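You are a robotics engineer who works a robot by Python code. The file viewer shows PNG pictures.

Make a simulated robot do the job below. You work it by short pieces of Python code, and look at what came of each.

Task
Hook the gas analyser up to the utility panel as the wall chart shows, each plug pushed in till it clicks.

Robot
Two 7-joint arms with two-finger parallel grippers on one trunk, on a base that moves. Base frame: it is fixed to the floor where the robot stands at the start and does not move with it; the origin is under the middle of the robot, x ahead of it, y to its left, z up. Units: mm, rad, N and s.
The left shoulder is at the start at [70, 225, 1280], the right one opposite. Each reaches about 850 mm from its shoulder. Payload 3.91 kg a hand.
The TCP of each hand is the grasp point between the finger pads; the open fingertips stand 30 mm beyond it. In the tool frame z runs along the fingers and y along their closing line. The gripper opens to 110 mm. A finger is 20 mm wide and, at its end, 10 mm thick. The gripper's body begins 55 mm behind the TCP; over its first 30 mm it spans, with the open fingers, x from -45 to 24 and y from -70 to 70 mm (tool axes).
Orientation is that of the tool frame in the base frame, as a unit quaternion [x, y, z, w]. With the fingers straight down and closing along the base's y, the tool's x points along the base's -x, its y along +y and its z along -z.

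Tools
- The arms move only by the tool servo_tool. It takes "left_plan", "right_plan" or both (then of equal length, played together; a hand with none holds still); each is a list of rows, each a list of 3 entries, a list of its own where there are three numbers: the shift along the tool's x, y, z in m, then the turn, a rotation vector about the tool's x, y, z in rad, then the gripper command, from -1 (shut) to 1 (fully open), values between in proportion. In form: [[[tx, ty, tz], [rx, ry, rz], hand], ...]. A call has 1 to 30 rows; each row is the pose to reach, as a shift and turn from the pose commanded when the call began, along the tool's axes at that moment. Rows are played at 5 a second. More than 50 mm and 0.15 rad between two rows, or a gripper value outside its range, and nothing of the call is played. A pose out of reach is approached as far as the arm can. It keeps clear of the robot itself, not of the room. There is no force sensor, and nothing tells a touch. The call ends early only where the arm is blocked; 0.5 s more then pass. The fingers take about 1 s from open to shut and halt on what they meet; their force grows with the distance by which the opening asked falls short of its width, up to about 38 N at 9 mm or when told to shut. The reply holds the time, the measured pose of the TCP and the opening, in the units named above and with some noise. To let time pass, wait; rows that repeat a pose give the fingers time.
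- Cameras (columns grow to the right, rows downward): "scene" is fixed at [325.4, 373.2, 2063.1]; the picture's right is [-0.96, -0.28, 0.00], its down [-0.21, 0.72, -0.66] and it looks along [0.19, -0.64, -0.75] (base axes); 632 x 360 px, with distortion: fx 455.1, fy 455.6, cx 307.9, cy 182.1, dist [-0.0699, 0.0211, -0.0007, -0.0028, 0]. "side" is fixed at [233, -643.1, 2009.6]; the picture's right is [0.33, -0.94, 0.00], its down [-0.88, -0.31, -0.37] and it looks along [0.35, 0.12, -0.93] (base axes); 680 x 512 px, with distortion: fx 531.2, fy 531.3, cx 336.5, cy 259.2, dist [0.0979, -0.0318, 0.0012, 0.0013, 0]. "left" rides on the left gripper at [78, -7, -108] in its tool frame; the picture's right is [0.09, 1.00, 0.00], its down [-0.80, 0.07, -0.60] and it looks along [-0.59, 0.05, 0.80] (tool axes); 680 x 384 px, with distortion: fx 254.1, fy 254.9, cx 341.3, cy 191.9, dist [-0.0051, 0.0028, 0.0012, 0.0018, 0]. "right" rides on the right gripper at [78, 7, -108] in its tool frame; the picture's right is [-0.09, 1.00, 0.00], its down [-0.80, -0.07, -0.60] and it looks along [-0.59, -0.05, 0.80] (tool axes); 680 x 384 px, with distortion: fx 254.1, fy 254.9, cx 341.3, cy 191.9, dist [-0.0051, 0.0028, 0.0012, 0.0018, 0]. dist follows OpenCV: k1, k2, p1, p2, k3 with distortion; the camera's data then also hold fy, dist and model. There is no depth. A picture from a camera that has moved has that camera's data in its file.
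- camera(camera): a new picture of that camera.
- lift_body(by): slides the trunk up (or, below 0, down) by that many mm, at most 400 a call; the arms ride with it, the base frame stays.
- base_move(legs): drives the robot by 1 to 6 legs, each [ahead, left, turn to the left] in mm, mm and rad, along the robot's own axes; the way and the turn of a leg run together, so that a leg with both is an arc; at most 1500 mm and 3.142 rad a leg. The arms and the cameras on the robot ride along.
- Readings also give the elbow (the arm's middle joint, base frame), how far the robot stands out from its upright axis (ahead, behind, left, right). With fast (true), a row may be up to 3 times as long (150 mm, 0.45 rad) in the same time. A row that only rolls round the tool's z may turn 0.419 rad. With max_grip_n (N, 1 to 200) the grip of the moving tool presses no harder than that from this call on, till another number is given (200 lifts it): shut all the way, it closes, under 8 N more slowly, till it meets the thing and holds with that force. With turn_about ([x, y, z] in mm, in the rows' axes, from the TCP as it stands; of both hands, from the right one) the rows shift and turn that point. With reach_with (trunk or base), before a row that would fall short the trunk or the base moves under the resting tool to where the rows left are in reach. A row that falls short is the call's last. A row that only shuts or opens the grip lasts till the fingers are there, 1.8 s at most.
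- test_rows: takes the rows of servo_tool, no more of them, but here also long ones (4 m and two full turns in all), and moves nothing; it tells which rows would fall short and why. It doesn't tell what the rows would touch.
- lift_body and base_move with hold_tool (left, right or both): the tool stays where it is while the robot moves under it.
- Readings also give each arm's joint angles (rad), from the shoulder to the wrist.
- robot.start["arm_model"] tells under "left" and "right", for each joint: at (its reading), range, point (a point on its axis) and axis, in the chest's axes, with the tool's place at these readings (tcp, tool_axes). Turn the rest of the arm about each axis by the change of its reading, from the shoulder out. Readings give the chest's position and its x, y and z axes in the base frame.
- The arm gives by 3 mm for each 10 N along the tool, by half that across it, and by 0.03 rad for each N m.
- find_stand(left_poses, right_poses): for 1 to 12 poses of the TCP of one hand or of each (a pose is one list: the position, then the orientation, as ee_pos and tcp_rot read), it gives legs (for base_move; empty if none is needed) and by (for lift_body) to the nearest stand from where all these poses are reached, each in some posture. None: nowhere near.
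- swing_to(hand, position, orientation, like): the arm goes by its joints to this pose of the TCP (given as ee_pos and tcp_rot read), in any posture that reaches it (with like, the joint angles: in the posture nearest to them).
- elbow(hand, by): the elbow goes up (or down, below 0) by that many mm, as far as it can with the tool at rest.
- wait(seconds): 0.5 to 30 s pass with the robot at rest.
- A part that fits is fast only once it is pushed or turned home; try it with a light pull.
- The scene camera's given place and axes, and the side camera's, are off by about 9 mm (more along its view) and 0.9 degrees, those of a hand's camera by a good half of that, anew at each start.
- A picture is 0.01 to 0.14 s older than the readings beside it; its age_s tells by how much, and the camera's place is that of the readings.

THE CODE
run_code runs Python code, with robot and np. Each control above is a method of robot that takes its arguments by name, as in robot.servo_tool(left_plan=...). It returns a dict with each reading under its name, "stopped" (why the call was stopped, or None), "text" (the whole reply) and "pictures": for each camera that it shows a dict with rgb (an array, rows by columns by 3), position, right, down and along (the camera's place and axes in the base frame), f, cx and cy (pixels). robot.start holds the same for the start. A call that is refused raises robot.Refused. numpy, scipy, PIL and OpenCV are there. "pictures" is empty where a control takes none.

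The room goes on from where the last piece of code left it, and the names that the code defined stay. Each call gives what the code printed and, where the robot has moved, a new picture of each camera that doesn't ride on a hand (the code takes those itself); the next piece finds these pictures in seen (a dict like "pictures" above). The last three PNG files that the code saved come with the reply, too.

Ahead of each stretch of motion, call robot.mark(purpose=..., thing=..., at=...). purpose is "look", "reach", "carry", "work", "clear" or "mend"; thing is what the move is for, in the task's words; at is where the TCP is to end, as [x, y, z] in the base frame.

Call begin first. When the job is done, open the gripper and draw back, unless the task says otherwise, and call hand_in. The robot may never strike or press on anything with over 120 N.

Request:
begin()

```text
The code runs in /workdir/runs/start0.
clock: 0.0
left_ee_pos: [372.3, -55.1, 1308.3]
left_tcp_rot: [0.0, 1.0, 0.001, -0.001]
left_grip_width: 109.8
left_joint angles: [2.965, -0.016, -2.232, 1.702, -0.476, 1.286, -2.698]
left_elbow: [132.8, 204.2, 1574.0]
right_ee_pos: [374.5, -470.4, 1179.4]
right_tcp_rot: [0.0, 1.0, 0.001, -0.001]
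right_grip_width: 109.9
right_joint angles: [0.075, 2.288, -0.113, 1.876, -1.304, 0.668, 1.899]
right_elbow: [78.3, -454.1, 1474.9]
trunk travel left (down, up): [-775.0, 165.0]
robot x, y, heading: [1.3, 2.0, -0.001]
stands out: [422.0, 265.0, 288.0, 540.0]
chest position: [2.7, -2.4, 1280.5]
chest axes: [[1.0, 0.0, -0.0027], [0.0, 1.0, 0.0022], [0.0027, -0.0022, 1.0]]
at 0 s; pictures: scene, side
```

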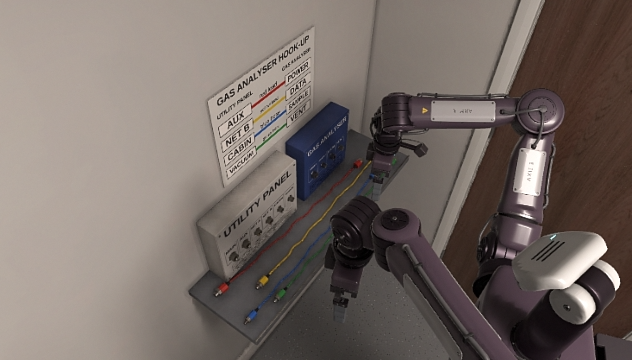

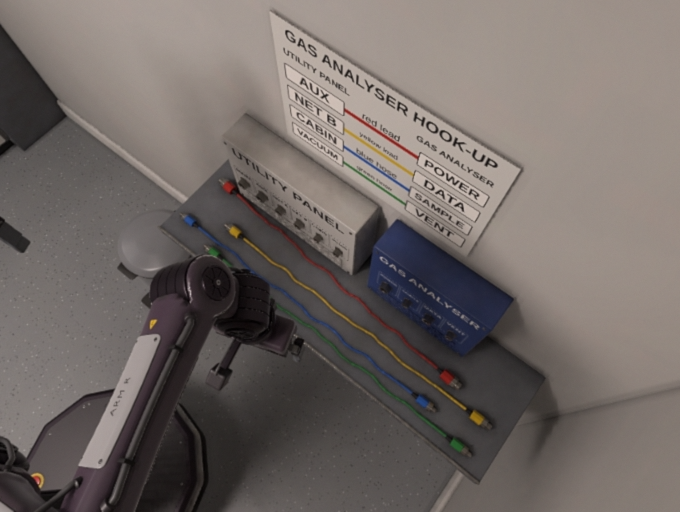

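```python
import cv2, json
from PIL import Image
print({k:(v if k not in('pictures',) else list(v.keys())) for k,v in robot.start.items() if k!='text'})
P={}
for c in ['scene','side','left','right']:
    r=robot.camera(camera=c)
    P[c]=r['pictures'][c]
    print(c,{k:v for k,v in P[c].items() if k!='rgb'})
def save(name,img,scale=1,box=None):
    im=Image.fromarray(img)
    if box: im=im.crop(box)
    im=im.resize((int(im.width*scale),int(im.height*scale)),Image.LANCZOS)
    im.save(name)
save('side.png',P['side']['rgb'],3.5,(150,90,560,490))
save('scene.png',P['scene']['rgb'],4,(170,20,430,350))
save('hands.png',np.vstack([P['left']['rgb'],P['right']['rgb']]),1.6)
```

```text
{'stopped': None, 'clock': 0.0, 'left_ee_pos': [372.3, -55.1, 1308.3], 'left_tcp_rot': [0.0, 1.0, 0.001, -0.001], 'left_grip_width': 109.8, 'left_joint angles': [2.965, -0.016, -2.232, 1.702, -0.476, 1.286, -2.698], 'left_elbow': [132.8, 204.2, 1574.0], 'right_ee_pos': [374.5, -470.4, 1179.4], 'right_tcp_rot': [0.0, 1.0, 0.001, -0.001], 'right_grip_width': 109.9, 'right_joint angles': [0.075, 2.288, -0.113, 1.876, -1.304, 0.668, 1.899], 'right_elbow': [78.3, -454.1, 1474.9], 'trunk travel left (down, up)': [-775.0, 165.0], 'robot x, y, heading': [1.3, 2.0, -0.001], 'stands out': [422.0, 265.0, 288.0, 540.0], 'chest position': [2.7, -2.4, 1280.5], 'chest axes': [[1.0, 0.0, -0.0027], [0.0, 1.0, 0.0022], [0.0027, -0.0022, 1.0]], 'pictures': ['scene', 'right', 'left', 'side'], 'arm_model': {'left': {'at': [2.96584, -0.01658, -2.23175, 1.70152, -0.47647, 1.28648, -2.69828], 'range': [[-1.15192, 2.96706], [-0.40143, 2.56563], [-2.56563, 2.56563], [0.03491, 2.51327], [-1.46608, 1.46608], [-2.00713, 2.00713], [-3.00197, 3.00197]], 'point': [[66.6, 157.8, 0.0], [66.6, 227.8, -0.1], [82.1, 226.5, 88.5], [130.3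, 207.7, 293.0], [299.1, -17.3, 242.6], [364.2, -48.2, 222.0], [364.5, -48.4, 167.0]], 'axis': [[0.0, -1.0, 0.0022], [-0.9851, 0.0004, 0.1722], [-0.1722, 0.0144, -0.985], [0.7794, 0.6135, -0.1273], [-0.2492, 0.1172, -0.9613], [0.429, 0.9033, -0.0011], [-0.0044, 0.0033, 1.0]], 'slides': [False, False, False, False, False, False, False], 'tcp': [365.1, -48.8, 32.0], 'tool_axes': [[-1.0, 0.0, -0.0044], [0.0, 1.0, -0.0033], [0.0044, -0.0033, -1.0]]}, 'right': {'at': [0.07505, 2.28725, -0.11275, 1.87553, -1.30306, 0.66933, 1.89962], 'range': [[-1.15192, 2.96706], [-0.40143, 2.56563], [-2.56563, 2.56563], [0.03491, 2.51327], [-1.46608, 1.46608], [-2.00713, 2.00713], [-3.00197, 3.00197]], 'point': [[66.6, -152.2, 0.7], [66.6, -222.2, 0.9], [62.0, -290.0, 59.9], [71.2, -449.5, 197.6], [351.7, -420.1, 152.0], [367.0, -464.3, 93.4], [367.2, -464.5, 38.4]], 'axis': [[0.0, -1.0, 0.0022], [-0.997, -0.0002, -0.0776], [-0.0509, -0.7527, 0.6564], [0.0541, 0.6542, 0.7544], [0.2506, -0.7402, 0.6239], [0.9464, 0.3229, 0.0029], [0.0042, -0.0033, -1.0]], 'slides': [False, False, False, False, False, False, False], 'tcp': [367.8, -464.9, -96.6], 'tool_axes': [[-1.0, 0.0001, -0.0042], [0.0001, 1.0, -0.0033], [0.0042, -0.0033, -1.0]]}}}
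scene {'position': array([ 325.4,  373.2, 2063.1]), 'right': array([-0.959 , -0.2833,  0.    ]), 'down': array([-0.2121,  0.7178, -0.6632]), 'along': array([ 0.1879, -0.636 , -0.7485]), 'f': 455.1, 'cx': 307.9, 'cy': 182.1, 'fy': 455.6, 'dist': array([-0.0699,  0.0211, -0.0007, -0.0028,  0.    ]), 'model': 'radial', 'age_s': 0.099}
side {'position': array([ 233. , -643.1, 2009.6]), 'right': array([ 0.3299, -0.944 ,  0.    ]), 'down': array([-0.8782, -0.3069, -0.3668]), 'along': array([ 0.3462,  0.121 , -0.9303]), 'f': 531.2, 'cx': 336.5, 'cy': 259.2, 'fy': 531.3, 'dist': array([ 0.0979, -0.0318,  0.0012,  0.0013,  0.    ]), 'model': 'radial', 'age_s': 0.101}
left {'position': array([ 295.1,  -62.5, 1418.1]), 'right': array([-8.720e-02,  9.962e-01,  6.000e-04]), 'down': array([0.8016, 0.0698, 0.5937]), 'along': array([ 0.5913,  0.0522, -0.8047]), 'f': 254.1, 'cx': 341.3, 'cy': 191.9, 'fy': 254.9, 'dist': array([-0.0051,  0.0028,  0.0012,  0.0018,  0.    ]), 'model': 'radial', 'age_s': 0.038}
right {'position': array([ 296.4, -463.3, 1287. ]), 'right': array([0.0884, 0.9961, 0.0013]), 'down': array([ 0.8016, -0.0719,  0.5935]), 'along': array([ 0.5913, -0.0515, -0.8048]), 'f': 254.1, 'cx': 341.3, 'cy': 191.9, 'fy': 254.9, 'dist': array([-0.0051,  0.0028,  0.0012,  0.0018,  0.    ]), 'model': 'radial', 'age_s': 0.047}
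at 0 s; pictures: side.png, scene.png, hands.png
```

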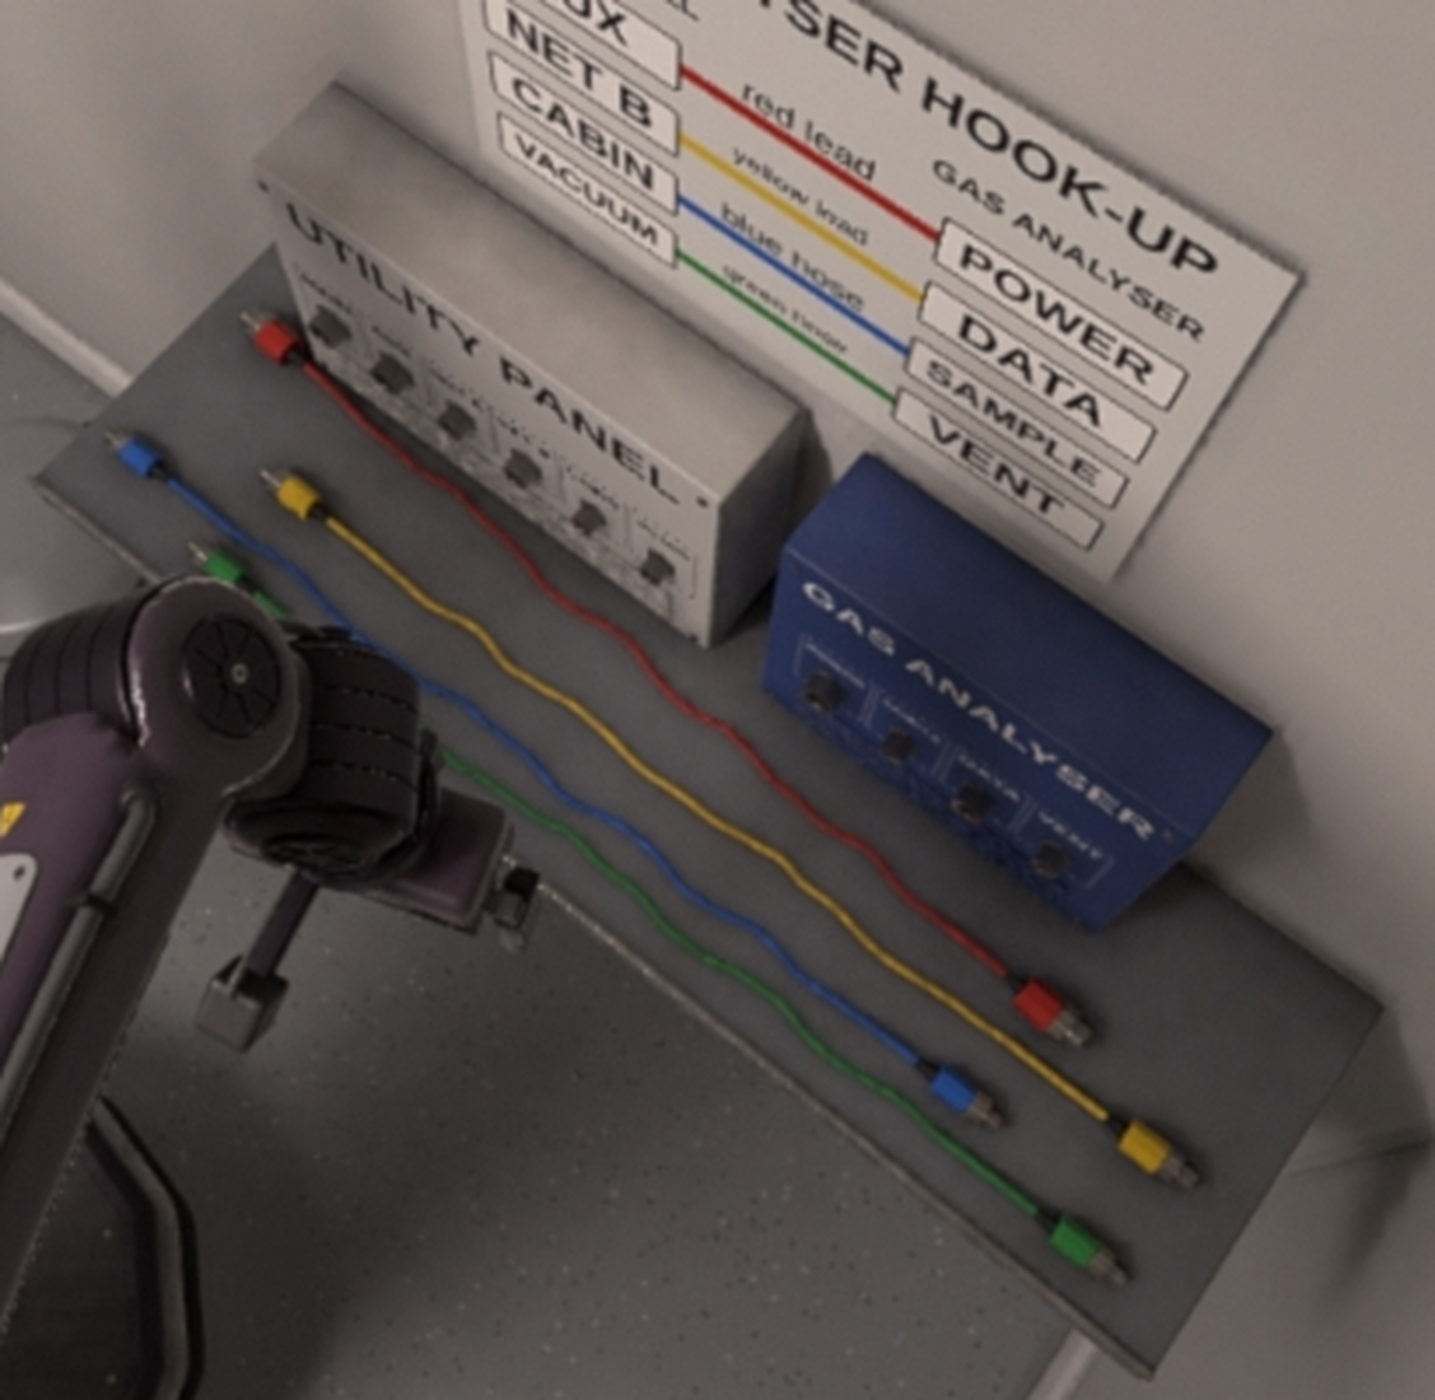

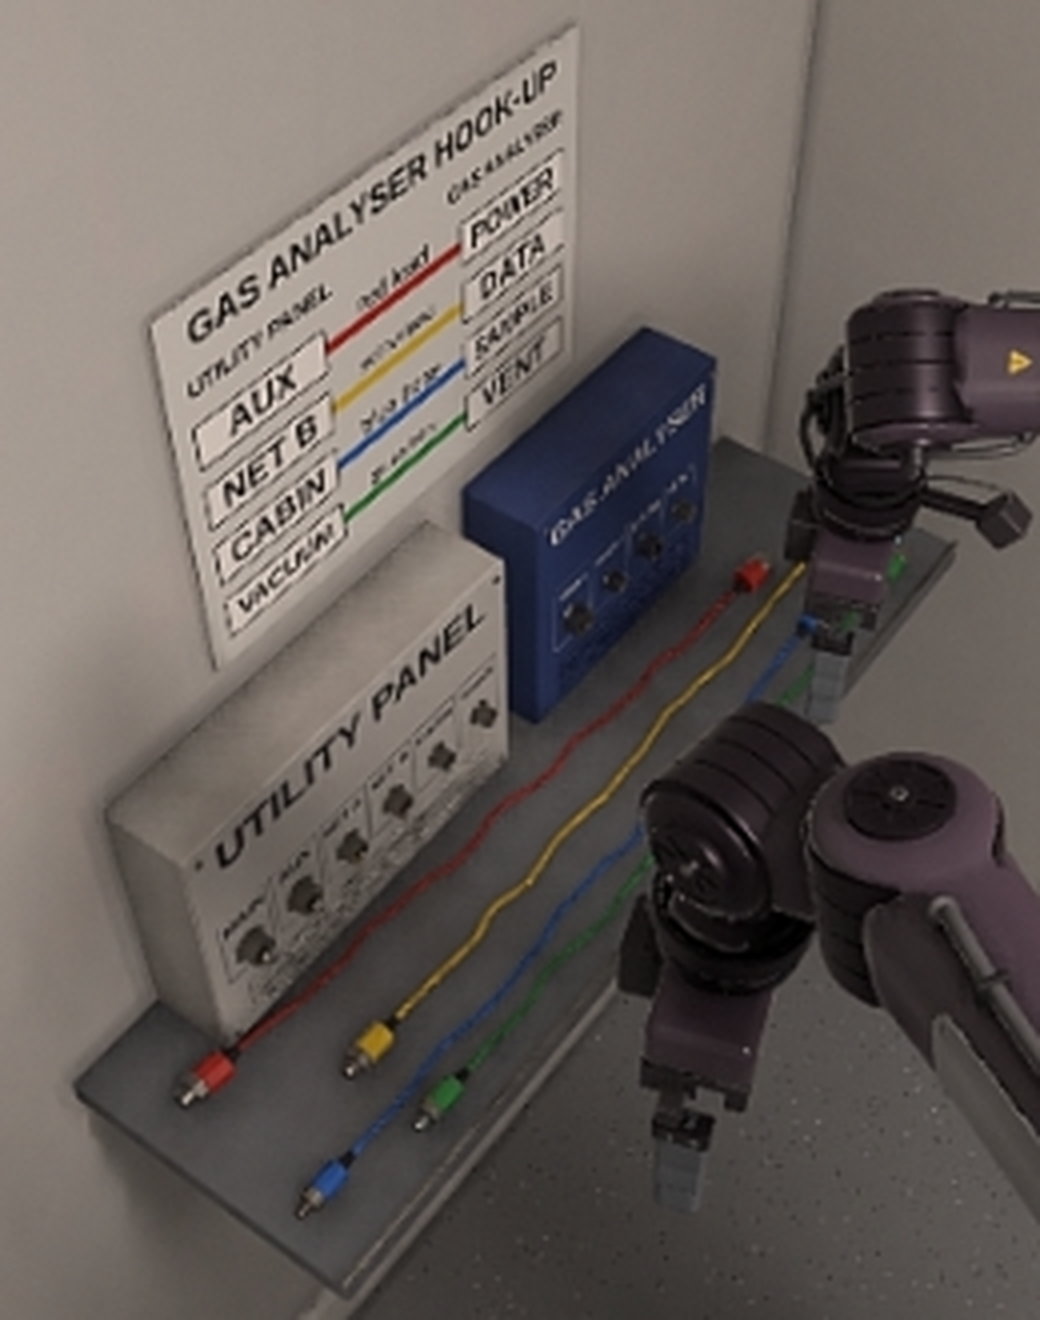

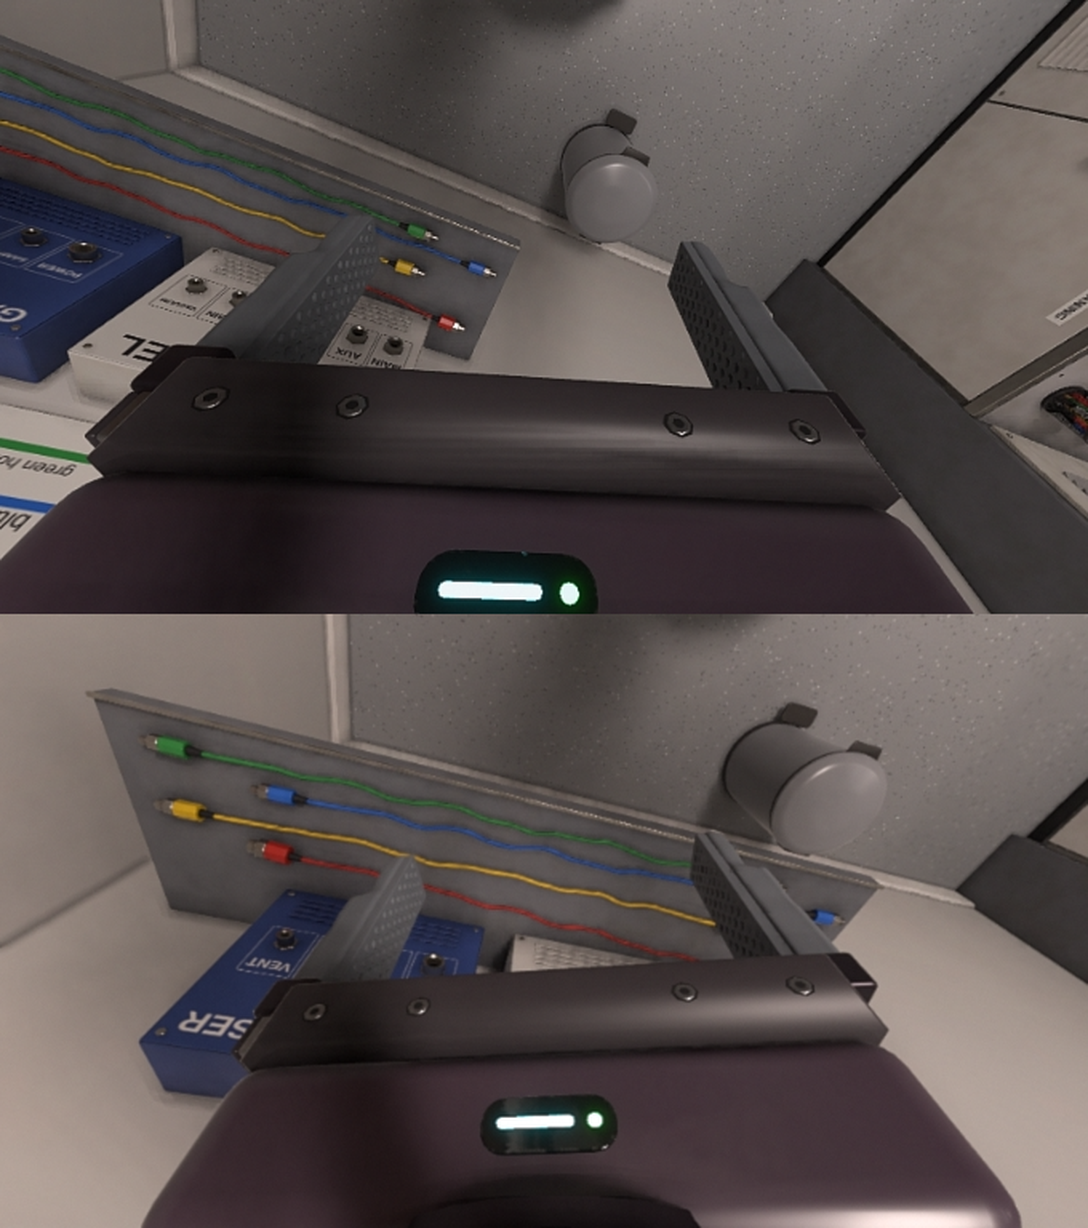

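```python
from scipy.spatial.transform import Rotation as Rot
from scipy.optimize import least_squares
def grab(c,n=6):
    acc=None
    ps=[]
    for i in range(n):
        p=robot.camera(camera=c)['pictures'][c]
        ps.append(p)
    out=dict(ps[-1])
    out['rgb']=np.clip(np.mean([p['rgb'].astype(float) for p in ps],0),0,255).astype(np.uint8)
    for k in ['position','right','down','along']:
        out[k]=np.mean([p[k] for p in ps],0)
    return out
def Kof(p): return np.array([[p['f'],0,p['cx']],[0,p['fy'],p['cy']],[0,0,1.]])
def Rof(p):
    M=np.array([p['right'],p['down'],p['along']]).T
    U,S,Vt=np.linalg.svd(M); return U@Vt
def ray(p,uv):
    n=cv2.undistortPoints(np.array([[uv]],float),Kof(p),np.array(p['dist'],float))[0,0]
    d=Rof(p)@np.array([n[0],n[1],1.]); return np.array(p['position'],float),d/np.linalg.norm(d)
def proj(p,X):
    X=np.atleast_2d(np.array(X,float))
    Xc=(X-p['position'])@Rof(p)
    uv,_=cv2.projectPoints(Xc,np.zeros(3),np.zeros(3),Kof(p),np.array(p['dist'],float))
    return uv[:,0,:].squeeze()
def tri(obs):
    A=np.zeros((3,3));b=np.zeros(3)
    for p,uv in obs:
        o,d=ray(p,uv);M=np.eye(3)-np.outer(d,d);A+=M;b+=M@o
    X=np.linalg.solve(A,b)
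    return X,[np.round(proj(p,X)-uv,1) for p,uv in obs]
def onplane(p,uv,n,d0):
    o,d=ray(p,uv);n=np.array(n,float);t=(d0-n@o)/(n@d);return o+t*d
from PIL import ImageDraw
def zoom(name,img,box,scale,grid=10,gain=1.0,gamma=1.0,pts=None,rot=False):
    im=img.astype(float)/255
    im=np.clip((im*gain)**gamma,0,1)*255
    im=Image.fromarray(im.astype(np.uint8)).crop(box)
    im=im.resize((int(im.width*scale),int(im.height*scale)),Image.BICUBIC)
    d=ImageDraw.Draw(im)
    x0,y0,x1,y1=box
    if grid:
        for x in range((x0//grid+1)*grid,x1,grid):
            X=(x-x0+.5)*scale; d.line([X,0,X,8],fill=(255,255,0)); d.text((X+2,8),str(x),fill=(255,255,0))
            for y in range((y0//grid+1)*grid,y1,grid):
                Y=(y-y0+.5)*scale; d.point([X,Y],fill=(0,255,255)); d.point([X+1,Y],fill=(0,255,255))
        for y in range((y0//grid+1)*grid,y1,grid):
            Y=(y-y0+.5)*scale; d.line([0,Y,8,Y],fill=(255,255,0)); d.text((10,Y-4),str(y),fill=(255,255,0))
    if pts is not None:
        for u,v in np.atleast_2d(pts):
            X=(u-x0+.5)*scale;Y=(v-y0+.5)*scale
            d.line([X-4,Y,X+4,Y],fill=(255,0,255));d.line([X,Y-4,X,Y+4],fill=(255,0,255))
    if name: im.save(name)
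    return im
P0={c:grab(c,10) for c in ['scene','side','left','right']}
zoom('a.png',P0['side']['rgb'],(150,100,390,300),6,gain=1.4)
zoom('b.png',P0['side']['rgb'],(350,210,560,495),5,gain=1.6)
zoom('c.png',P0['scene']['rgb'],(180,140,320,350),7,gain=1.4)
```

```text
at 0 s; pictures: a.png, b.png, c.png
```

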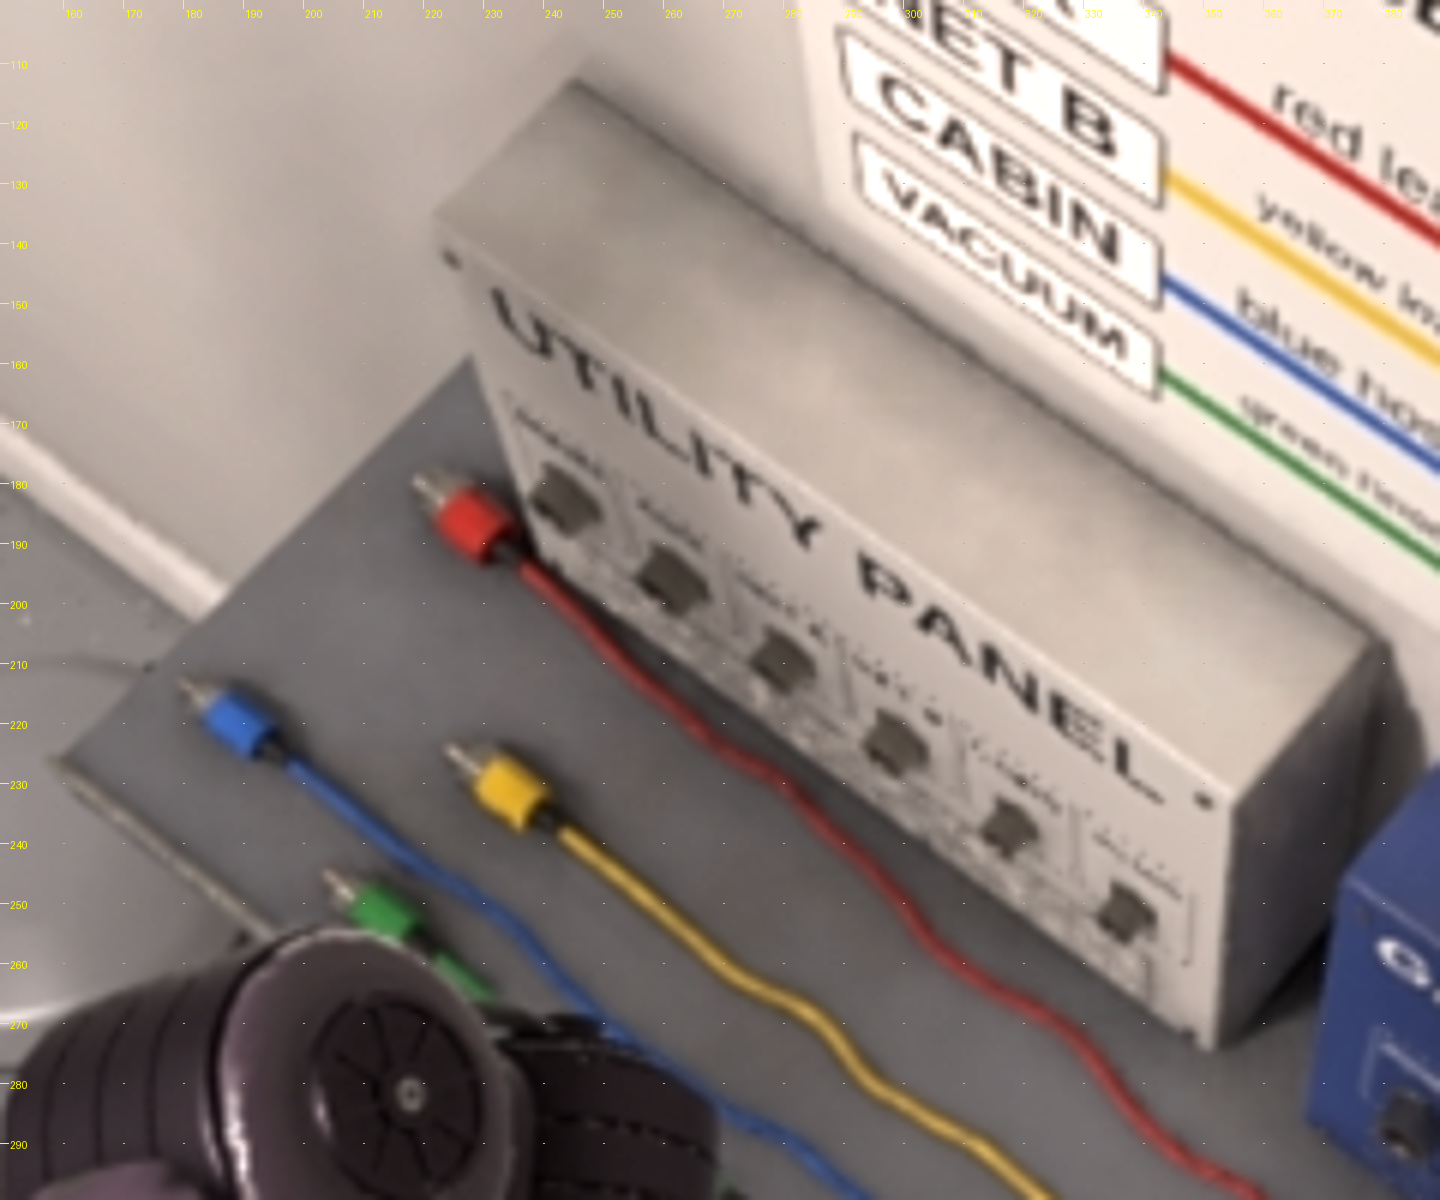

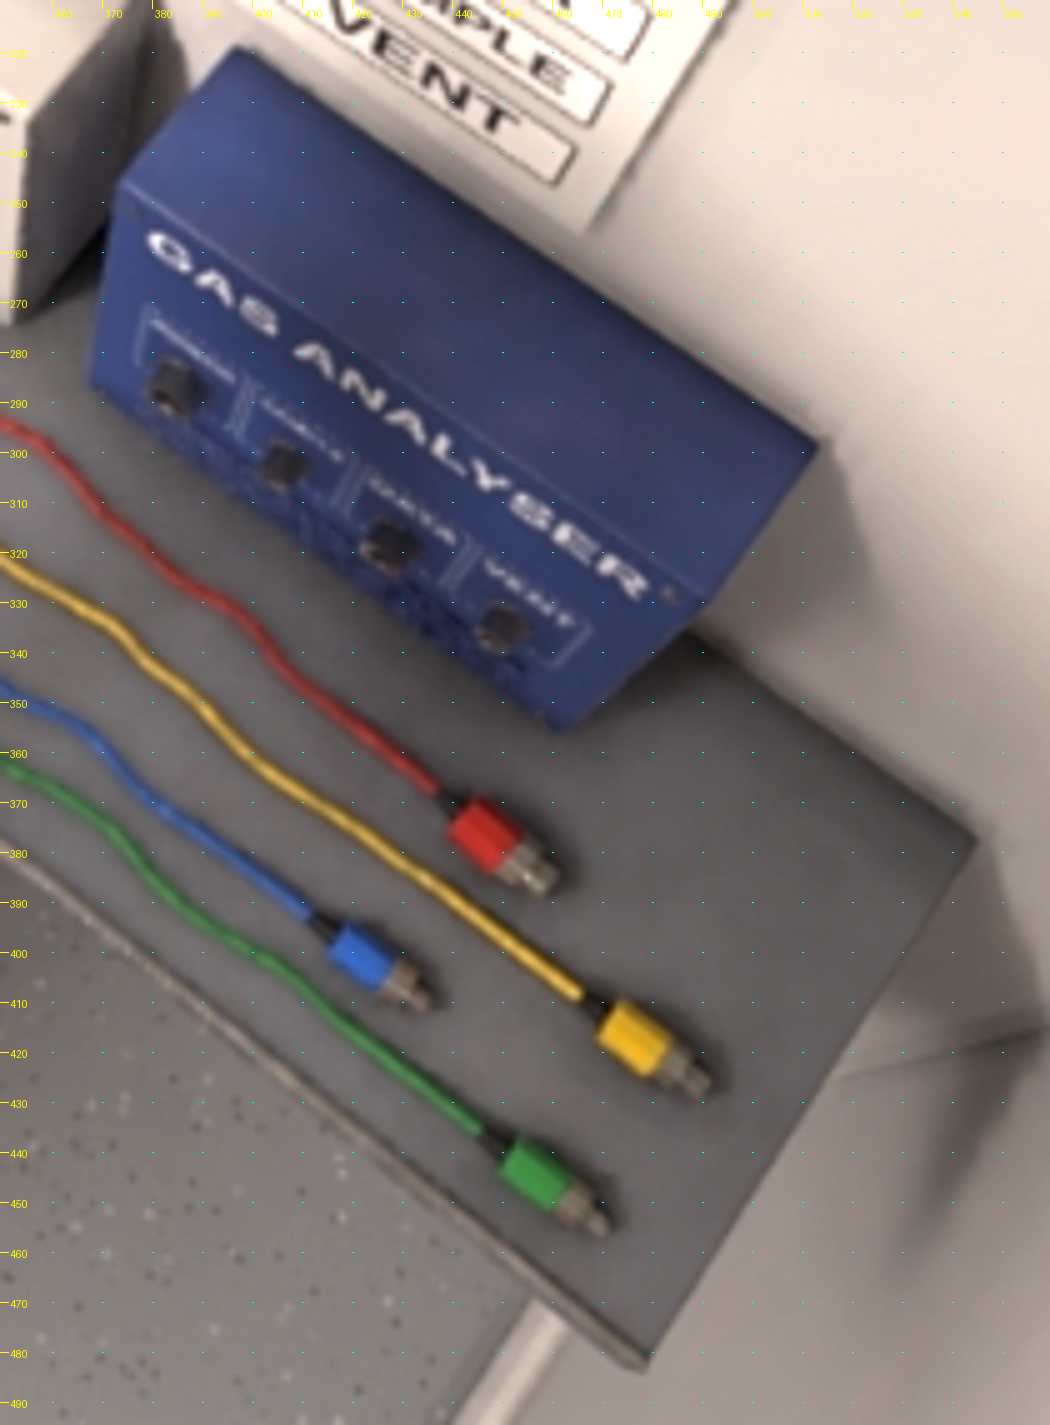

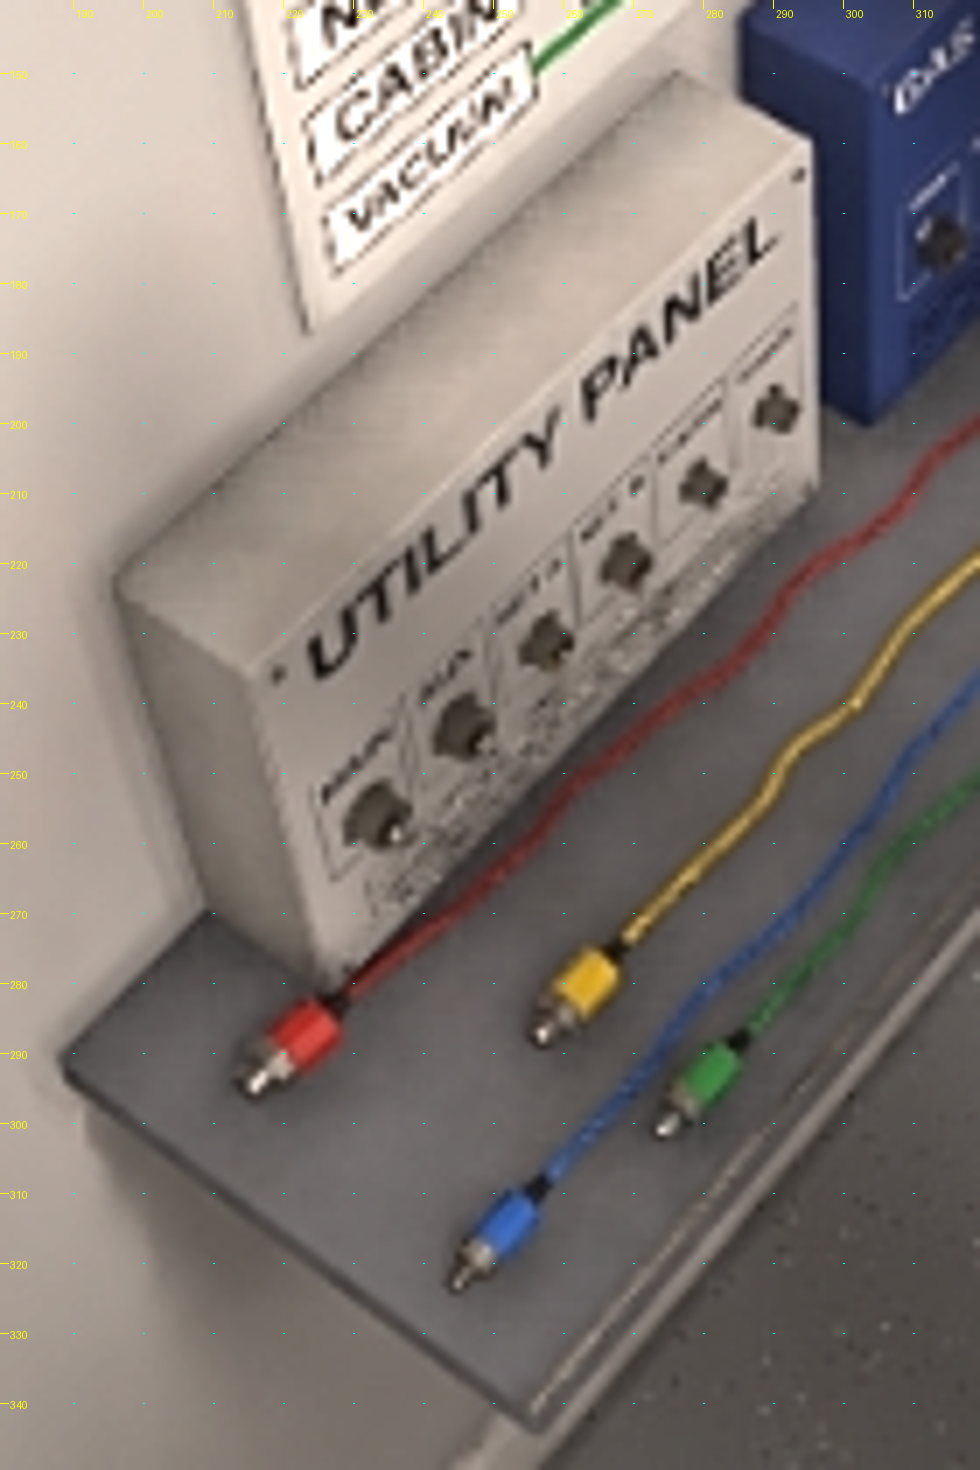

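```python
zoom('a.png',P0['scene']['rgb'],(275,90,425,220),8,gain=1.6)
zoom('b.png',P0['left']['rgb'],(0,100,340,290),4.5,gain=1.4)
zoom('c.png',P0['right']['rgb'],(40,30,340,310),5,gain=1.4)
```

```text
at 0 s; pictures: a.png, b.png, c.png
```

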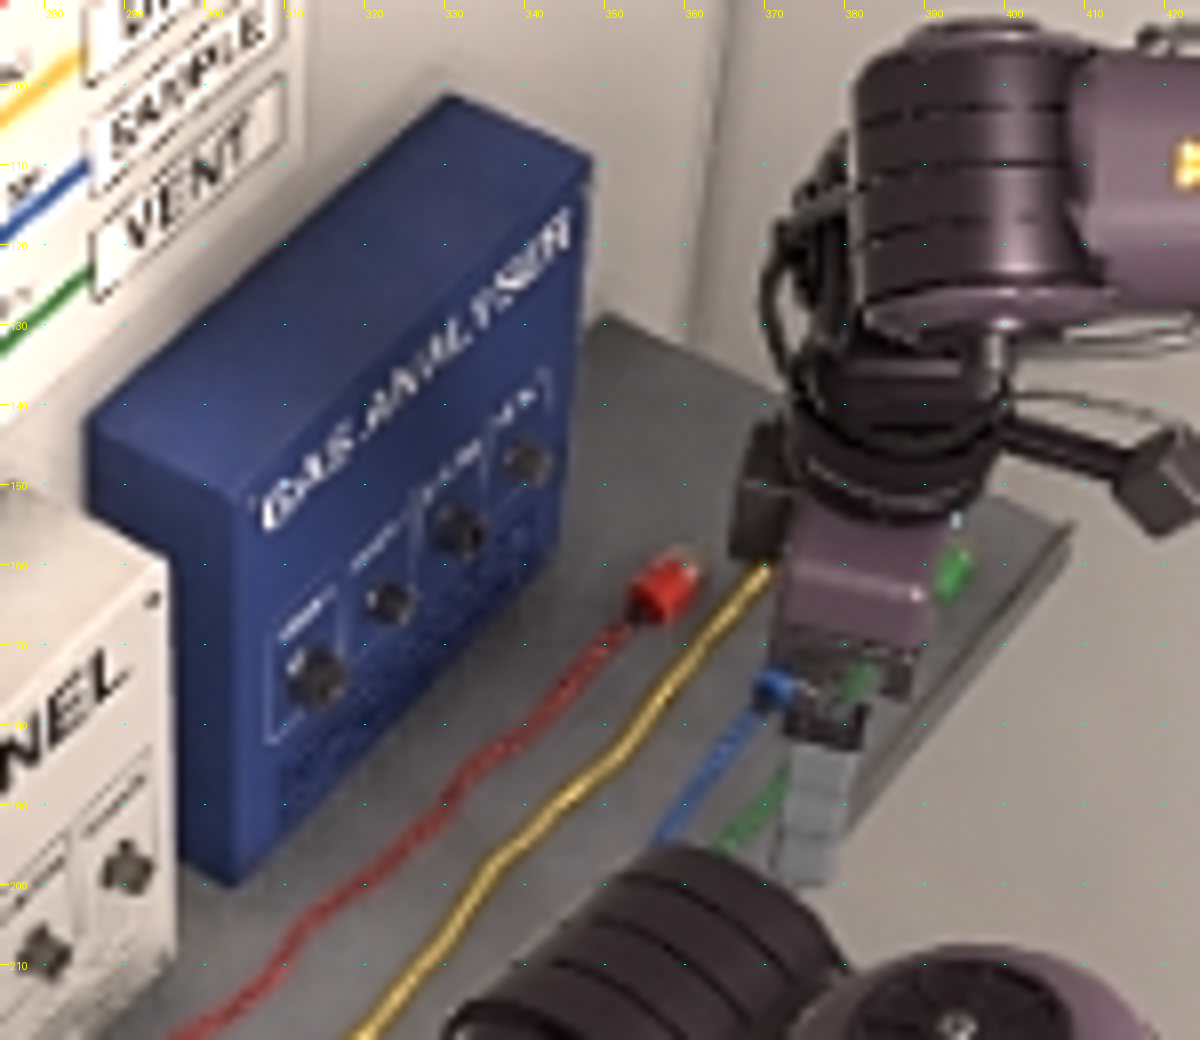

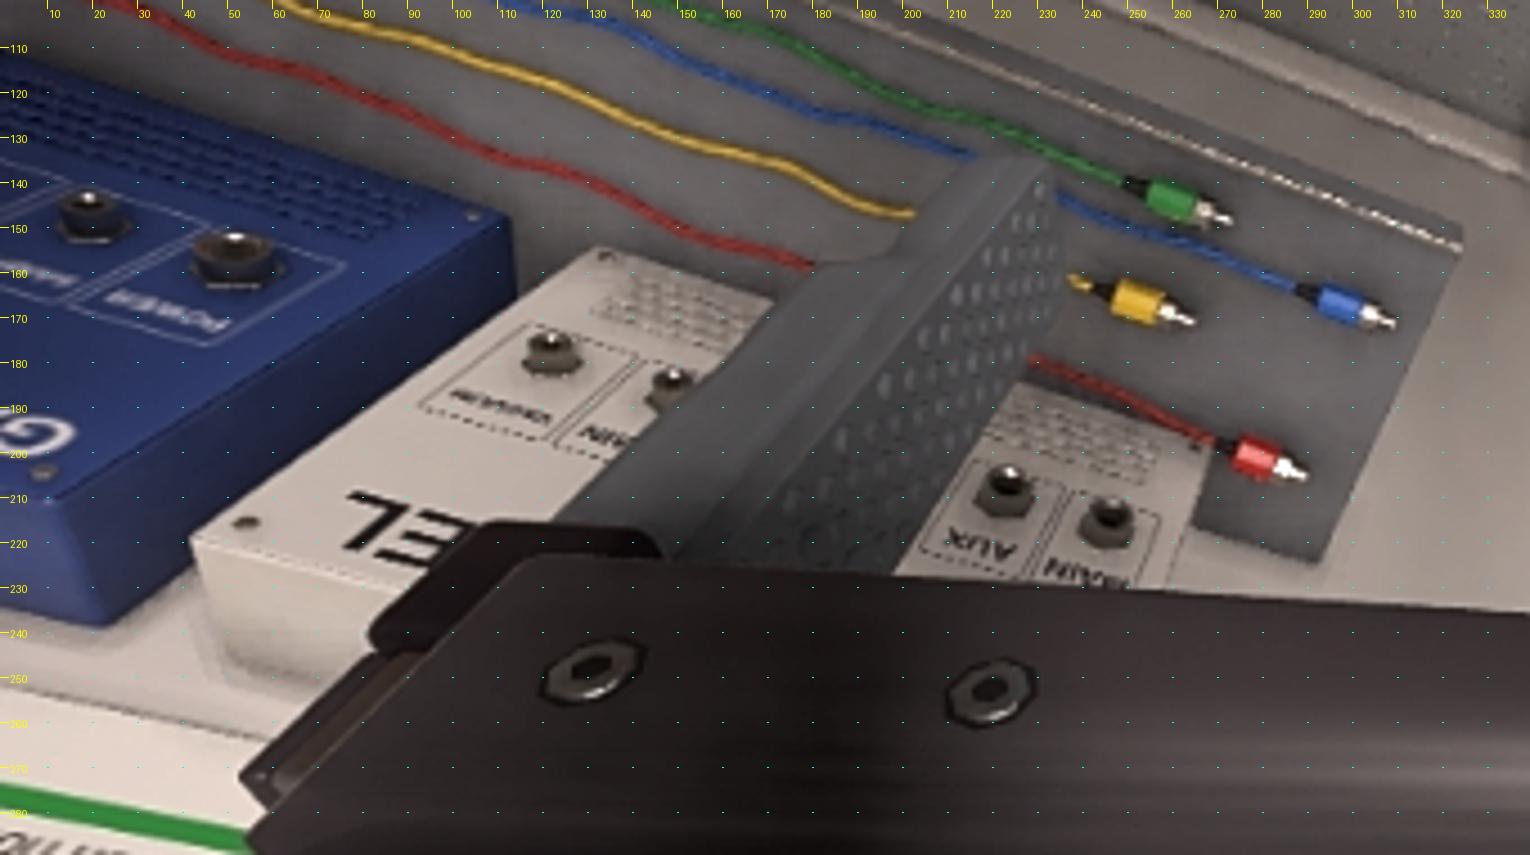

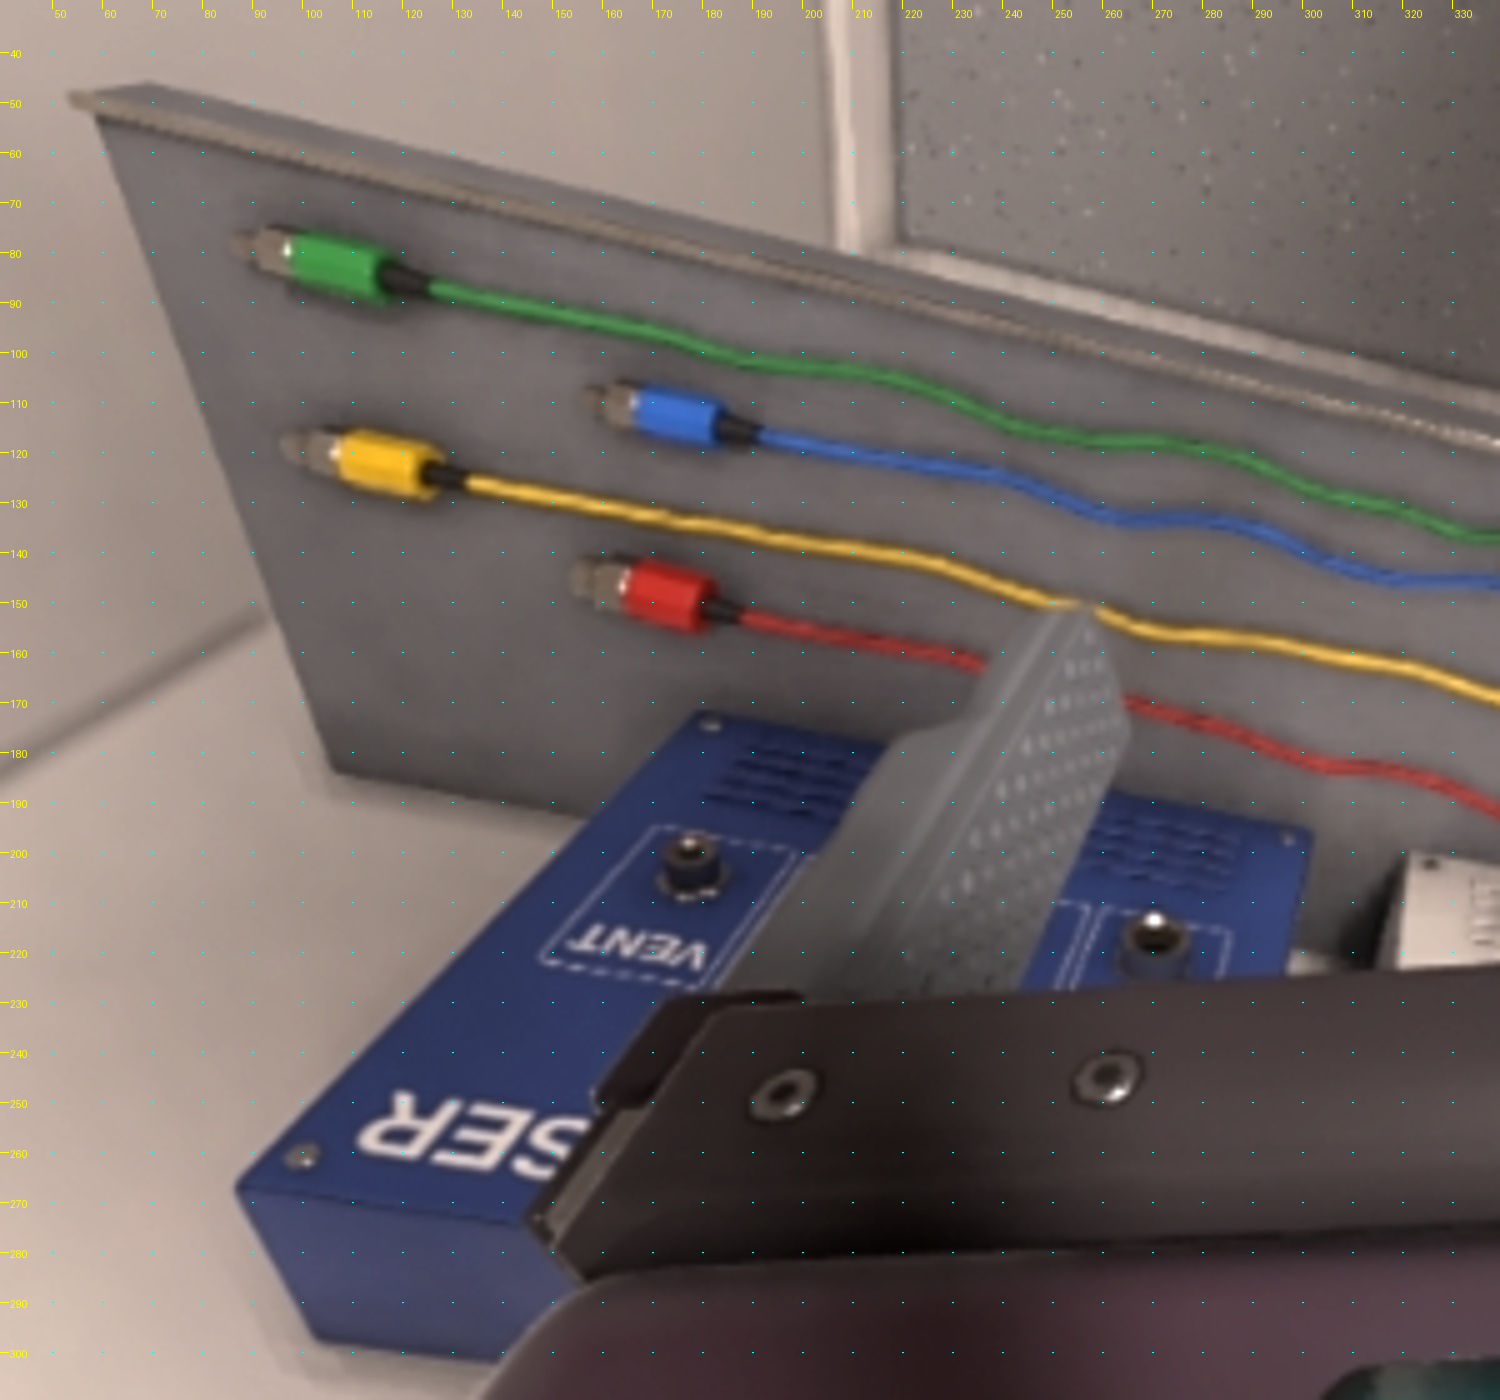

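```python
def Z(box0,s,X,Y): return (box0[0]+X/s-.5, box0[1]+Y/s-.5)
sa=lambda X,Y:Z((150,100),6,X,Y); sb=lambda X,Y:Z((350,210),5,X,Y)
ca=lambda X,Y:Z((180,140),7,X,Y); cb=lambda X,Y:Z((275,90),8,X,Y)
lb=lambda X,Y:Z((0,100),4.5,X,Y); rb=lambda X,Y:Z((40,30),5,X,Y)
OB={
'redL':dict(side=sa(473,523),scene=ca(306,1032),left=lb(1255,459)),
'blueL':dict(side=sa(238,725),scene=ca(506,1224),left=lb(1340,305)),
'yelL':dict(side=sa(512,792),scene=ca(586,984),left=lb(1137,301)),
'grnL':dict(side=sa(383,914),scene=ca(709,1075),left=lb(1172,201)),
'redR':dict(side=sb(486,835),scene=cb(662,592),right=rb(668,597)),
'blueR':dict(side=sb(362,957),right=rb(678,416)),
'yelR':dict(side=sb(634,1039),right=rb(387,464)),
'grnR':dict(side=sb(538,1175),right=rb(338,266)),
'pTL':dict(side=sa(451,259),scene=ca(278,674)),
'pTR':dict(side=sa(1204,800),scene=ca(798,175),left=lb(246,523)),
'pBR':dict(side=sa(1188,1036),left=lb(607,256),right=rb(1431,863)),
'pBL':dict(side=sa(552,568),scene=ca(349,970),left=lb(1195,447)),
'aTR':dict(side=sb(669,594),right=rb(302,1157)),
'aTL':dict(side=sb(137,213),left=lb(43,472)),
'aBL':dict(left=lb(473,215),right=rb(1289,838)),
'aTRc':dict(side=sb(704,603),right=rb(236,1188),scene=cb(592,160)),
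'aTRb':dict(side=sb(820,450),right=rb(316,1340),scene=cb(452,95)),
'aBRc':dict(side=sb(560,732),right=rb(700,710)),
'aBLc':dict(side=sb(90,385),scene=cb(236,886),left=lb(511,216),right=rb(1312,831)),
'aTLc':dict(side=sb(122,182),scene=cb(238,494),left=lb(48,502)),
'pTRc':dict(side=sa(1236,802),scene=ca(812,143),left=lb(190,539)),
'shBR':dict(side=sb(977,842),scene=cb(606,313),right=rb(333,772)),
'shBL':dict(scene=ca(60,1062),left=lb(1320,563)),
'shFL':dict(side=sa(52,762),scene=ca(532,1412),left=lb(1461,248)),
'shFR':dict(side=sb(640,1370),right=rb(68,98),scene=cb(1072,524)),
'MAIN':dict(side=sa(562,505),scene=ca(387,822),left=lb(1112,508)),
'AUX':dict(side=sa(668,586),scene=ca(473,729),left=lb(1009,477)),
'VAC':dict(side=sa(1123,921),scene=ca(782,412),left=lb(551,344)),
'POWER':dict(side=sb(172,394),scene=cb(325,683),left=lb(235,246),right=rb(1156,934)),
'SAMPLE':dict(side=sb(279,471),scene=cb(398,604),left=lb(89,203)),
'VENT':dict(side=sb(499,633),scene=cb(535,464),right=rb(690,851)),
'NETA':dict(side=sa(778,667),scene=ca(553,646)),
'NETB':dict(side=sa(891,750),scene=ca(632,567)),
'CABIN':dict(side=sa(1005,834),scene=ca(709,486),left=lb(674,378)),
'DATA':dict(side=sb(387,549),scene=cb(468,538)),
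}
def adj(p,dx):
    q=dict(p);R=Rof(p)@Rot.from_rotvec(dx[3:]).as_matrix()
    q['position']=p['position']+Rof(p)@dx[:3];q['right'],q['down'],q['along']=R.T
    return q
cams=['scene','side','left','right'];names=list(OB)
X0=np.array([tri([(P0[c],uv) for c,uv in OB[n].items()])[0] for n in names])
sig={'scene':[6,6,9,.009,.009,.009],'side':[6,6,9,.009,.009,.009],'left':[3,3,5,.006,.006,.006],'right':[3,3,5,.006,.006,.006]}
def res(x):
    r=[];C={c:adj(P0[c],x[6*i:6*i+6]) for i,c in enumerate(cams)};X=x[24:].reshape(-1,3)
    for i,c in enumerate(cams): r+=list(x[6*i:6*i+6]/sig[c])
    for n,Xi in zip(names,X):
        for c,uv in OB[n].items(): r+=list((proj(C[c],Xi)-uv)/0.6)
    return np.array(r)
s=least_squares(res,np.r_[np.zeros(24),X0.ravel()],x_scale=np.r_[np.tile([1,1,1,.002,.002,.002],4),np.ones(X0.size)],loss='soft_l1')
np.set_printoptions(precision=3,suppress=True,linewidth=150)
DX={c:s.x[6*i:6*i+6] for i,c in enumerate(cams)};print(DX)
C0={c:adj(P0[c],DX[c]) for c in cams}
W=dict(zip(names,s.x[24:].reshape(-1,3)))
for n,x0 in zip(names,X0): print(n,W[n].round(1),x0.round(0),[np.round(proj(C0[c],W[n])-uv,1) for c,uv in OB[n].items()])
```

```text
{'scene': array([ 1.336, -1.092, -0.603,  0.004, -0.001, -0.009]), 'side': array([-0.345,  1.833,  5.515, -0.002,  0.002, -0.001]), 'left': array([ 1.898, -0.824,  3.569,  0.   ,  0.014,  0.003]), 'right': array([-1.441,  1.983, -3.031, -0.001, -0.006,  0.004])}
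redL [ 748.9 -186.9  861. ] [ 748. -188.  868.] [array([-0.1, -0.2]), array([-0.1,  0.1]), array([-0.3, -0.2])]
blueL [ 637.7 -133.9  855. ] [ 638. -134.  860.] [array([ 0. , -0.3]), array([ 0.1, -0. ]), array([-0. , -0.2])]
yelL [ 645.6 -247.3  855.3] [ 644. -247.  862.] [array([0. , 0.2]), array([ 0.1, -0.2]), array([0.2, 0.1])]
grnL [ 581.  -221.5  856.6] [ 580. -221.  863.] [array([0. , 0.2]), array([ 0. , -0.2]), array([0.2, 0.1])]
redR [ 484.7 -805.3  854.8] [ 486. -803.  847.] [array([-0., -0.]), array([-0.1, -0.1]), array([ 0. , -0.1])]
blueR [ 419.2 -769.7  852.6] [ 422. -768.  846.] [array([ 0., -0.]), array([-0., -0.])]
yelR [ 425.8 -883.1  852. ] [ 429. -883.  844.] [array([-0.,  0.]), array([0., 0.])]
grnR [ 361.3 -859.   850.8] [ 364. -858.  844.] [array([-0.1,  0.3]), array([0. , 0.2])]
pTL [ 744.7 -224.5 1072.7] [ 746. -220. 1075.] [array([ 0.1, -0.2]), array([0.3, 0.2])]
pTR [ 637.9 -531.4 1075.1] [ 634. -528. 1083.] [array([-0. , -0.2]), array([ 0.4, -0.5]), array([ 0.1, -0.2])]
pBR [ 638.2 -531.5  857.5] [ 628. -529.  877.] [array([ 0.2, -0.7]), array([-0.2, -0.4]), array([ 0.3, -0.2])]
pBL [ 744.3 -222.9  856.7] [ 743. -223.  864.] [array([ 0.1, -0.8]), array([ 0.2, -0.2]), array([ 0.1, -0.7])]
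aTR [ 539.8 -814.2 1072.8] [ 545. -814. 1066.] [array([0.1, 0.4]), array([0.1, 0.2])]
aTL [ 617.  -591.8 1074.9] [ 610. -591. 1092.] [array([ 0. , -0.3]), array([-0. , -0.2])]
aBL [ 618.5 -590.9  859. ] [ 598. -578.  891.] [array([ 0. , -0.1]), array([-0. ,  0.1])]
aTRc [ 538.6 -824.1 1082.4] [ 539. -822. 1077.] [array([-0. , -0.2]), array([-0. , -0.1]), array([ 0.1, -0.2])]
aTRb [ 607.4 -849.8 1082.2] [ 608. -847. 1077.] [array([-0.2, -0.3]), array([-0.2, -0.3]), array([-0.1, -0.4])]
aBRc [ 540.5 -825.9  843.8] [ 545. -825.  835.] [array([0., 0.]), array([0., 0.])]
aBLc [ 624.5 -584.1  845.7] [ 619. -580.  857.] [array([-0.1, -0.8]), array([-0.5,  0.2]), array([-0.4, -0.4]), array([-0.2, -0.2])]
aTLc [ 622.3 -583.3 1085.4] [ 617. -580. 1095.] [array([-0.1, -0. ]), array([-0.3, -0.1]), array([-0.1, -0.2])]
pTRc [ 636.4 -542.1 1085.4] [ 632. -539. 1094.] [array([-0.1, -0.4]), array([-0.1, -0.6]), array([-0. , -0.7])]
shBR [  556.3 -1002.4   840.5] [  558. -1001.   833.] [array([ 0. , -0.3]), array([ 0.1, -0.1]), array([-0.1, -0.2])]
shBL [ 847.9 -149.8  846.8] [ 859. -159.  834.] [array([-0. , -0.2]), array([ 0.1, -0.1])]
shFL [602.1 -67.4 843.6] [603. -68. 847.] [array([ 0. , -0.1]), array([-0. , -0.1]), array([ 0.1, -0.2])]
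shFR [ 307.4 -914.3  846.6] [ 308. -914.  836.] [array([ 0.1, -0.4]), array([-0. , -0.2]), array([0.1, 0.2])]
MAIN [ 728.4 -248.4  940.4] [ 727. -249.  947.] [array([-0. ,  1.1]), array([-0.3,  0.3]), array([-0.2,  0.9])]
AUX [ 709.9 -299.4  943. ] [ 707. -300.  950.] [array([0. , 0.6]), array([-0.1,  0.6]), array([-0.2,  1.4])]
VAC [ 639.4 -504.1  943.7] [ 636. -502.  953.] [array([0.1, 0.3]), array([0.3, 0.1]), array([0.1, 0.5])]
POWER [ 595.3 -624.   943.7] [ 591. -619.  953.] [array([-0.1,  1. ]), array([0.2, 0.2]), array([0.2, 0.2]), array([-0.2,  0.6])]
SAMPLE [ 578.7 -675.4  944.4] [ 574. -671.  956.] [array([-0. ,  0.6]), array([-0.1,  0.4]), array([-0.1,  0.6])]
VENT [ 543.8 -778.4  941.4] [ 545. -775.  937.] [array([0.1, 0.8]), array([0. , 0.5]), array([0.1, 0.7])]
NETA [ 692.9 -350.2  944.9] [ 694. -345.  945.] [array([ 0., -0.]), array([0., 0.])]
NETB [ 675.7 -401.1  943.4] [ 677. -396.  942.] [array([-0.,  0.]), array([-0., -0.])]
CABIN [ 657.1 -452.6  943.7] [ 654. -451.  952.] [array([0.1, 0.4]), array([0.2, 0.3]), array([0.1, 1.2])]
DATA [ 562.5 -725.9  943.4] [ 563. -723.  937.] [array([-0.1,  0.2]), array([-0.5, -0.2])]
at 0 s; pictures: none, as the robot has not moved
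```

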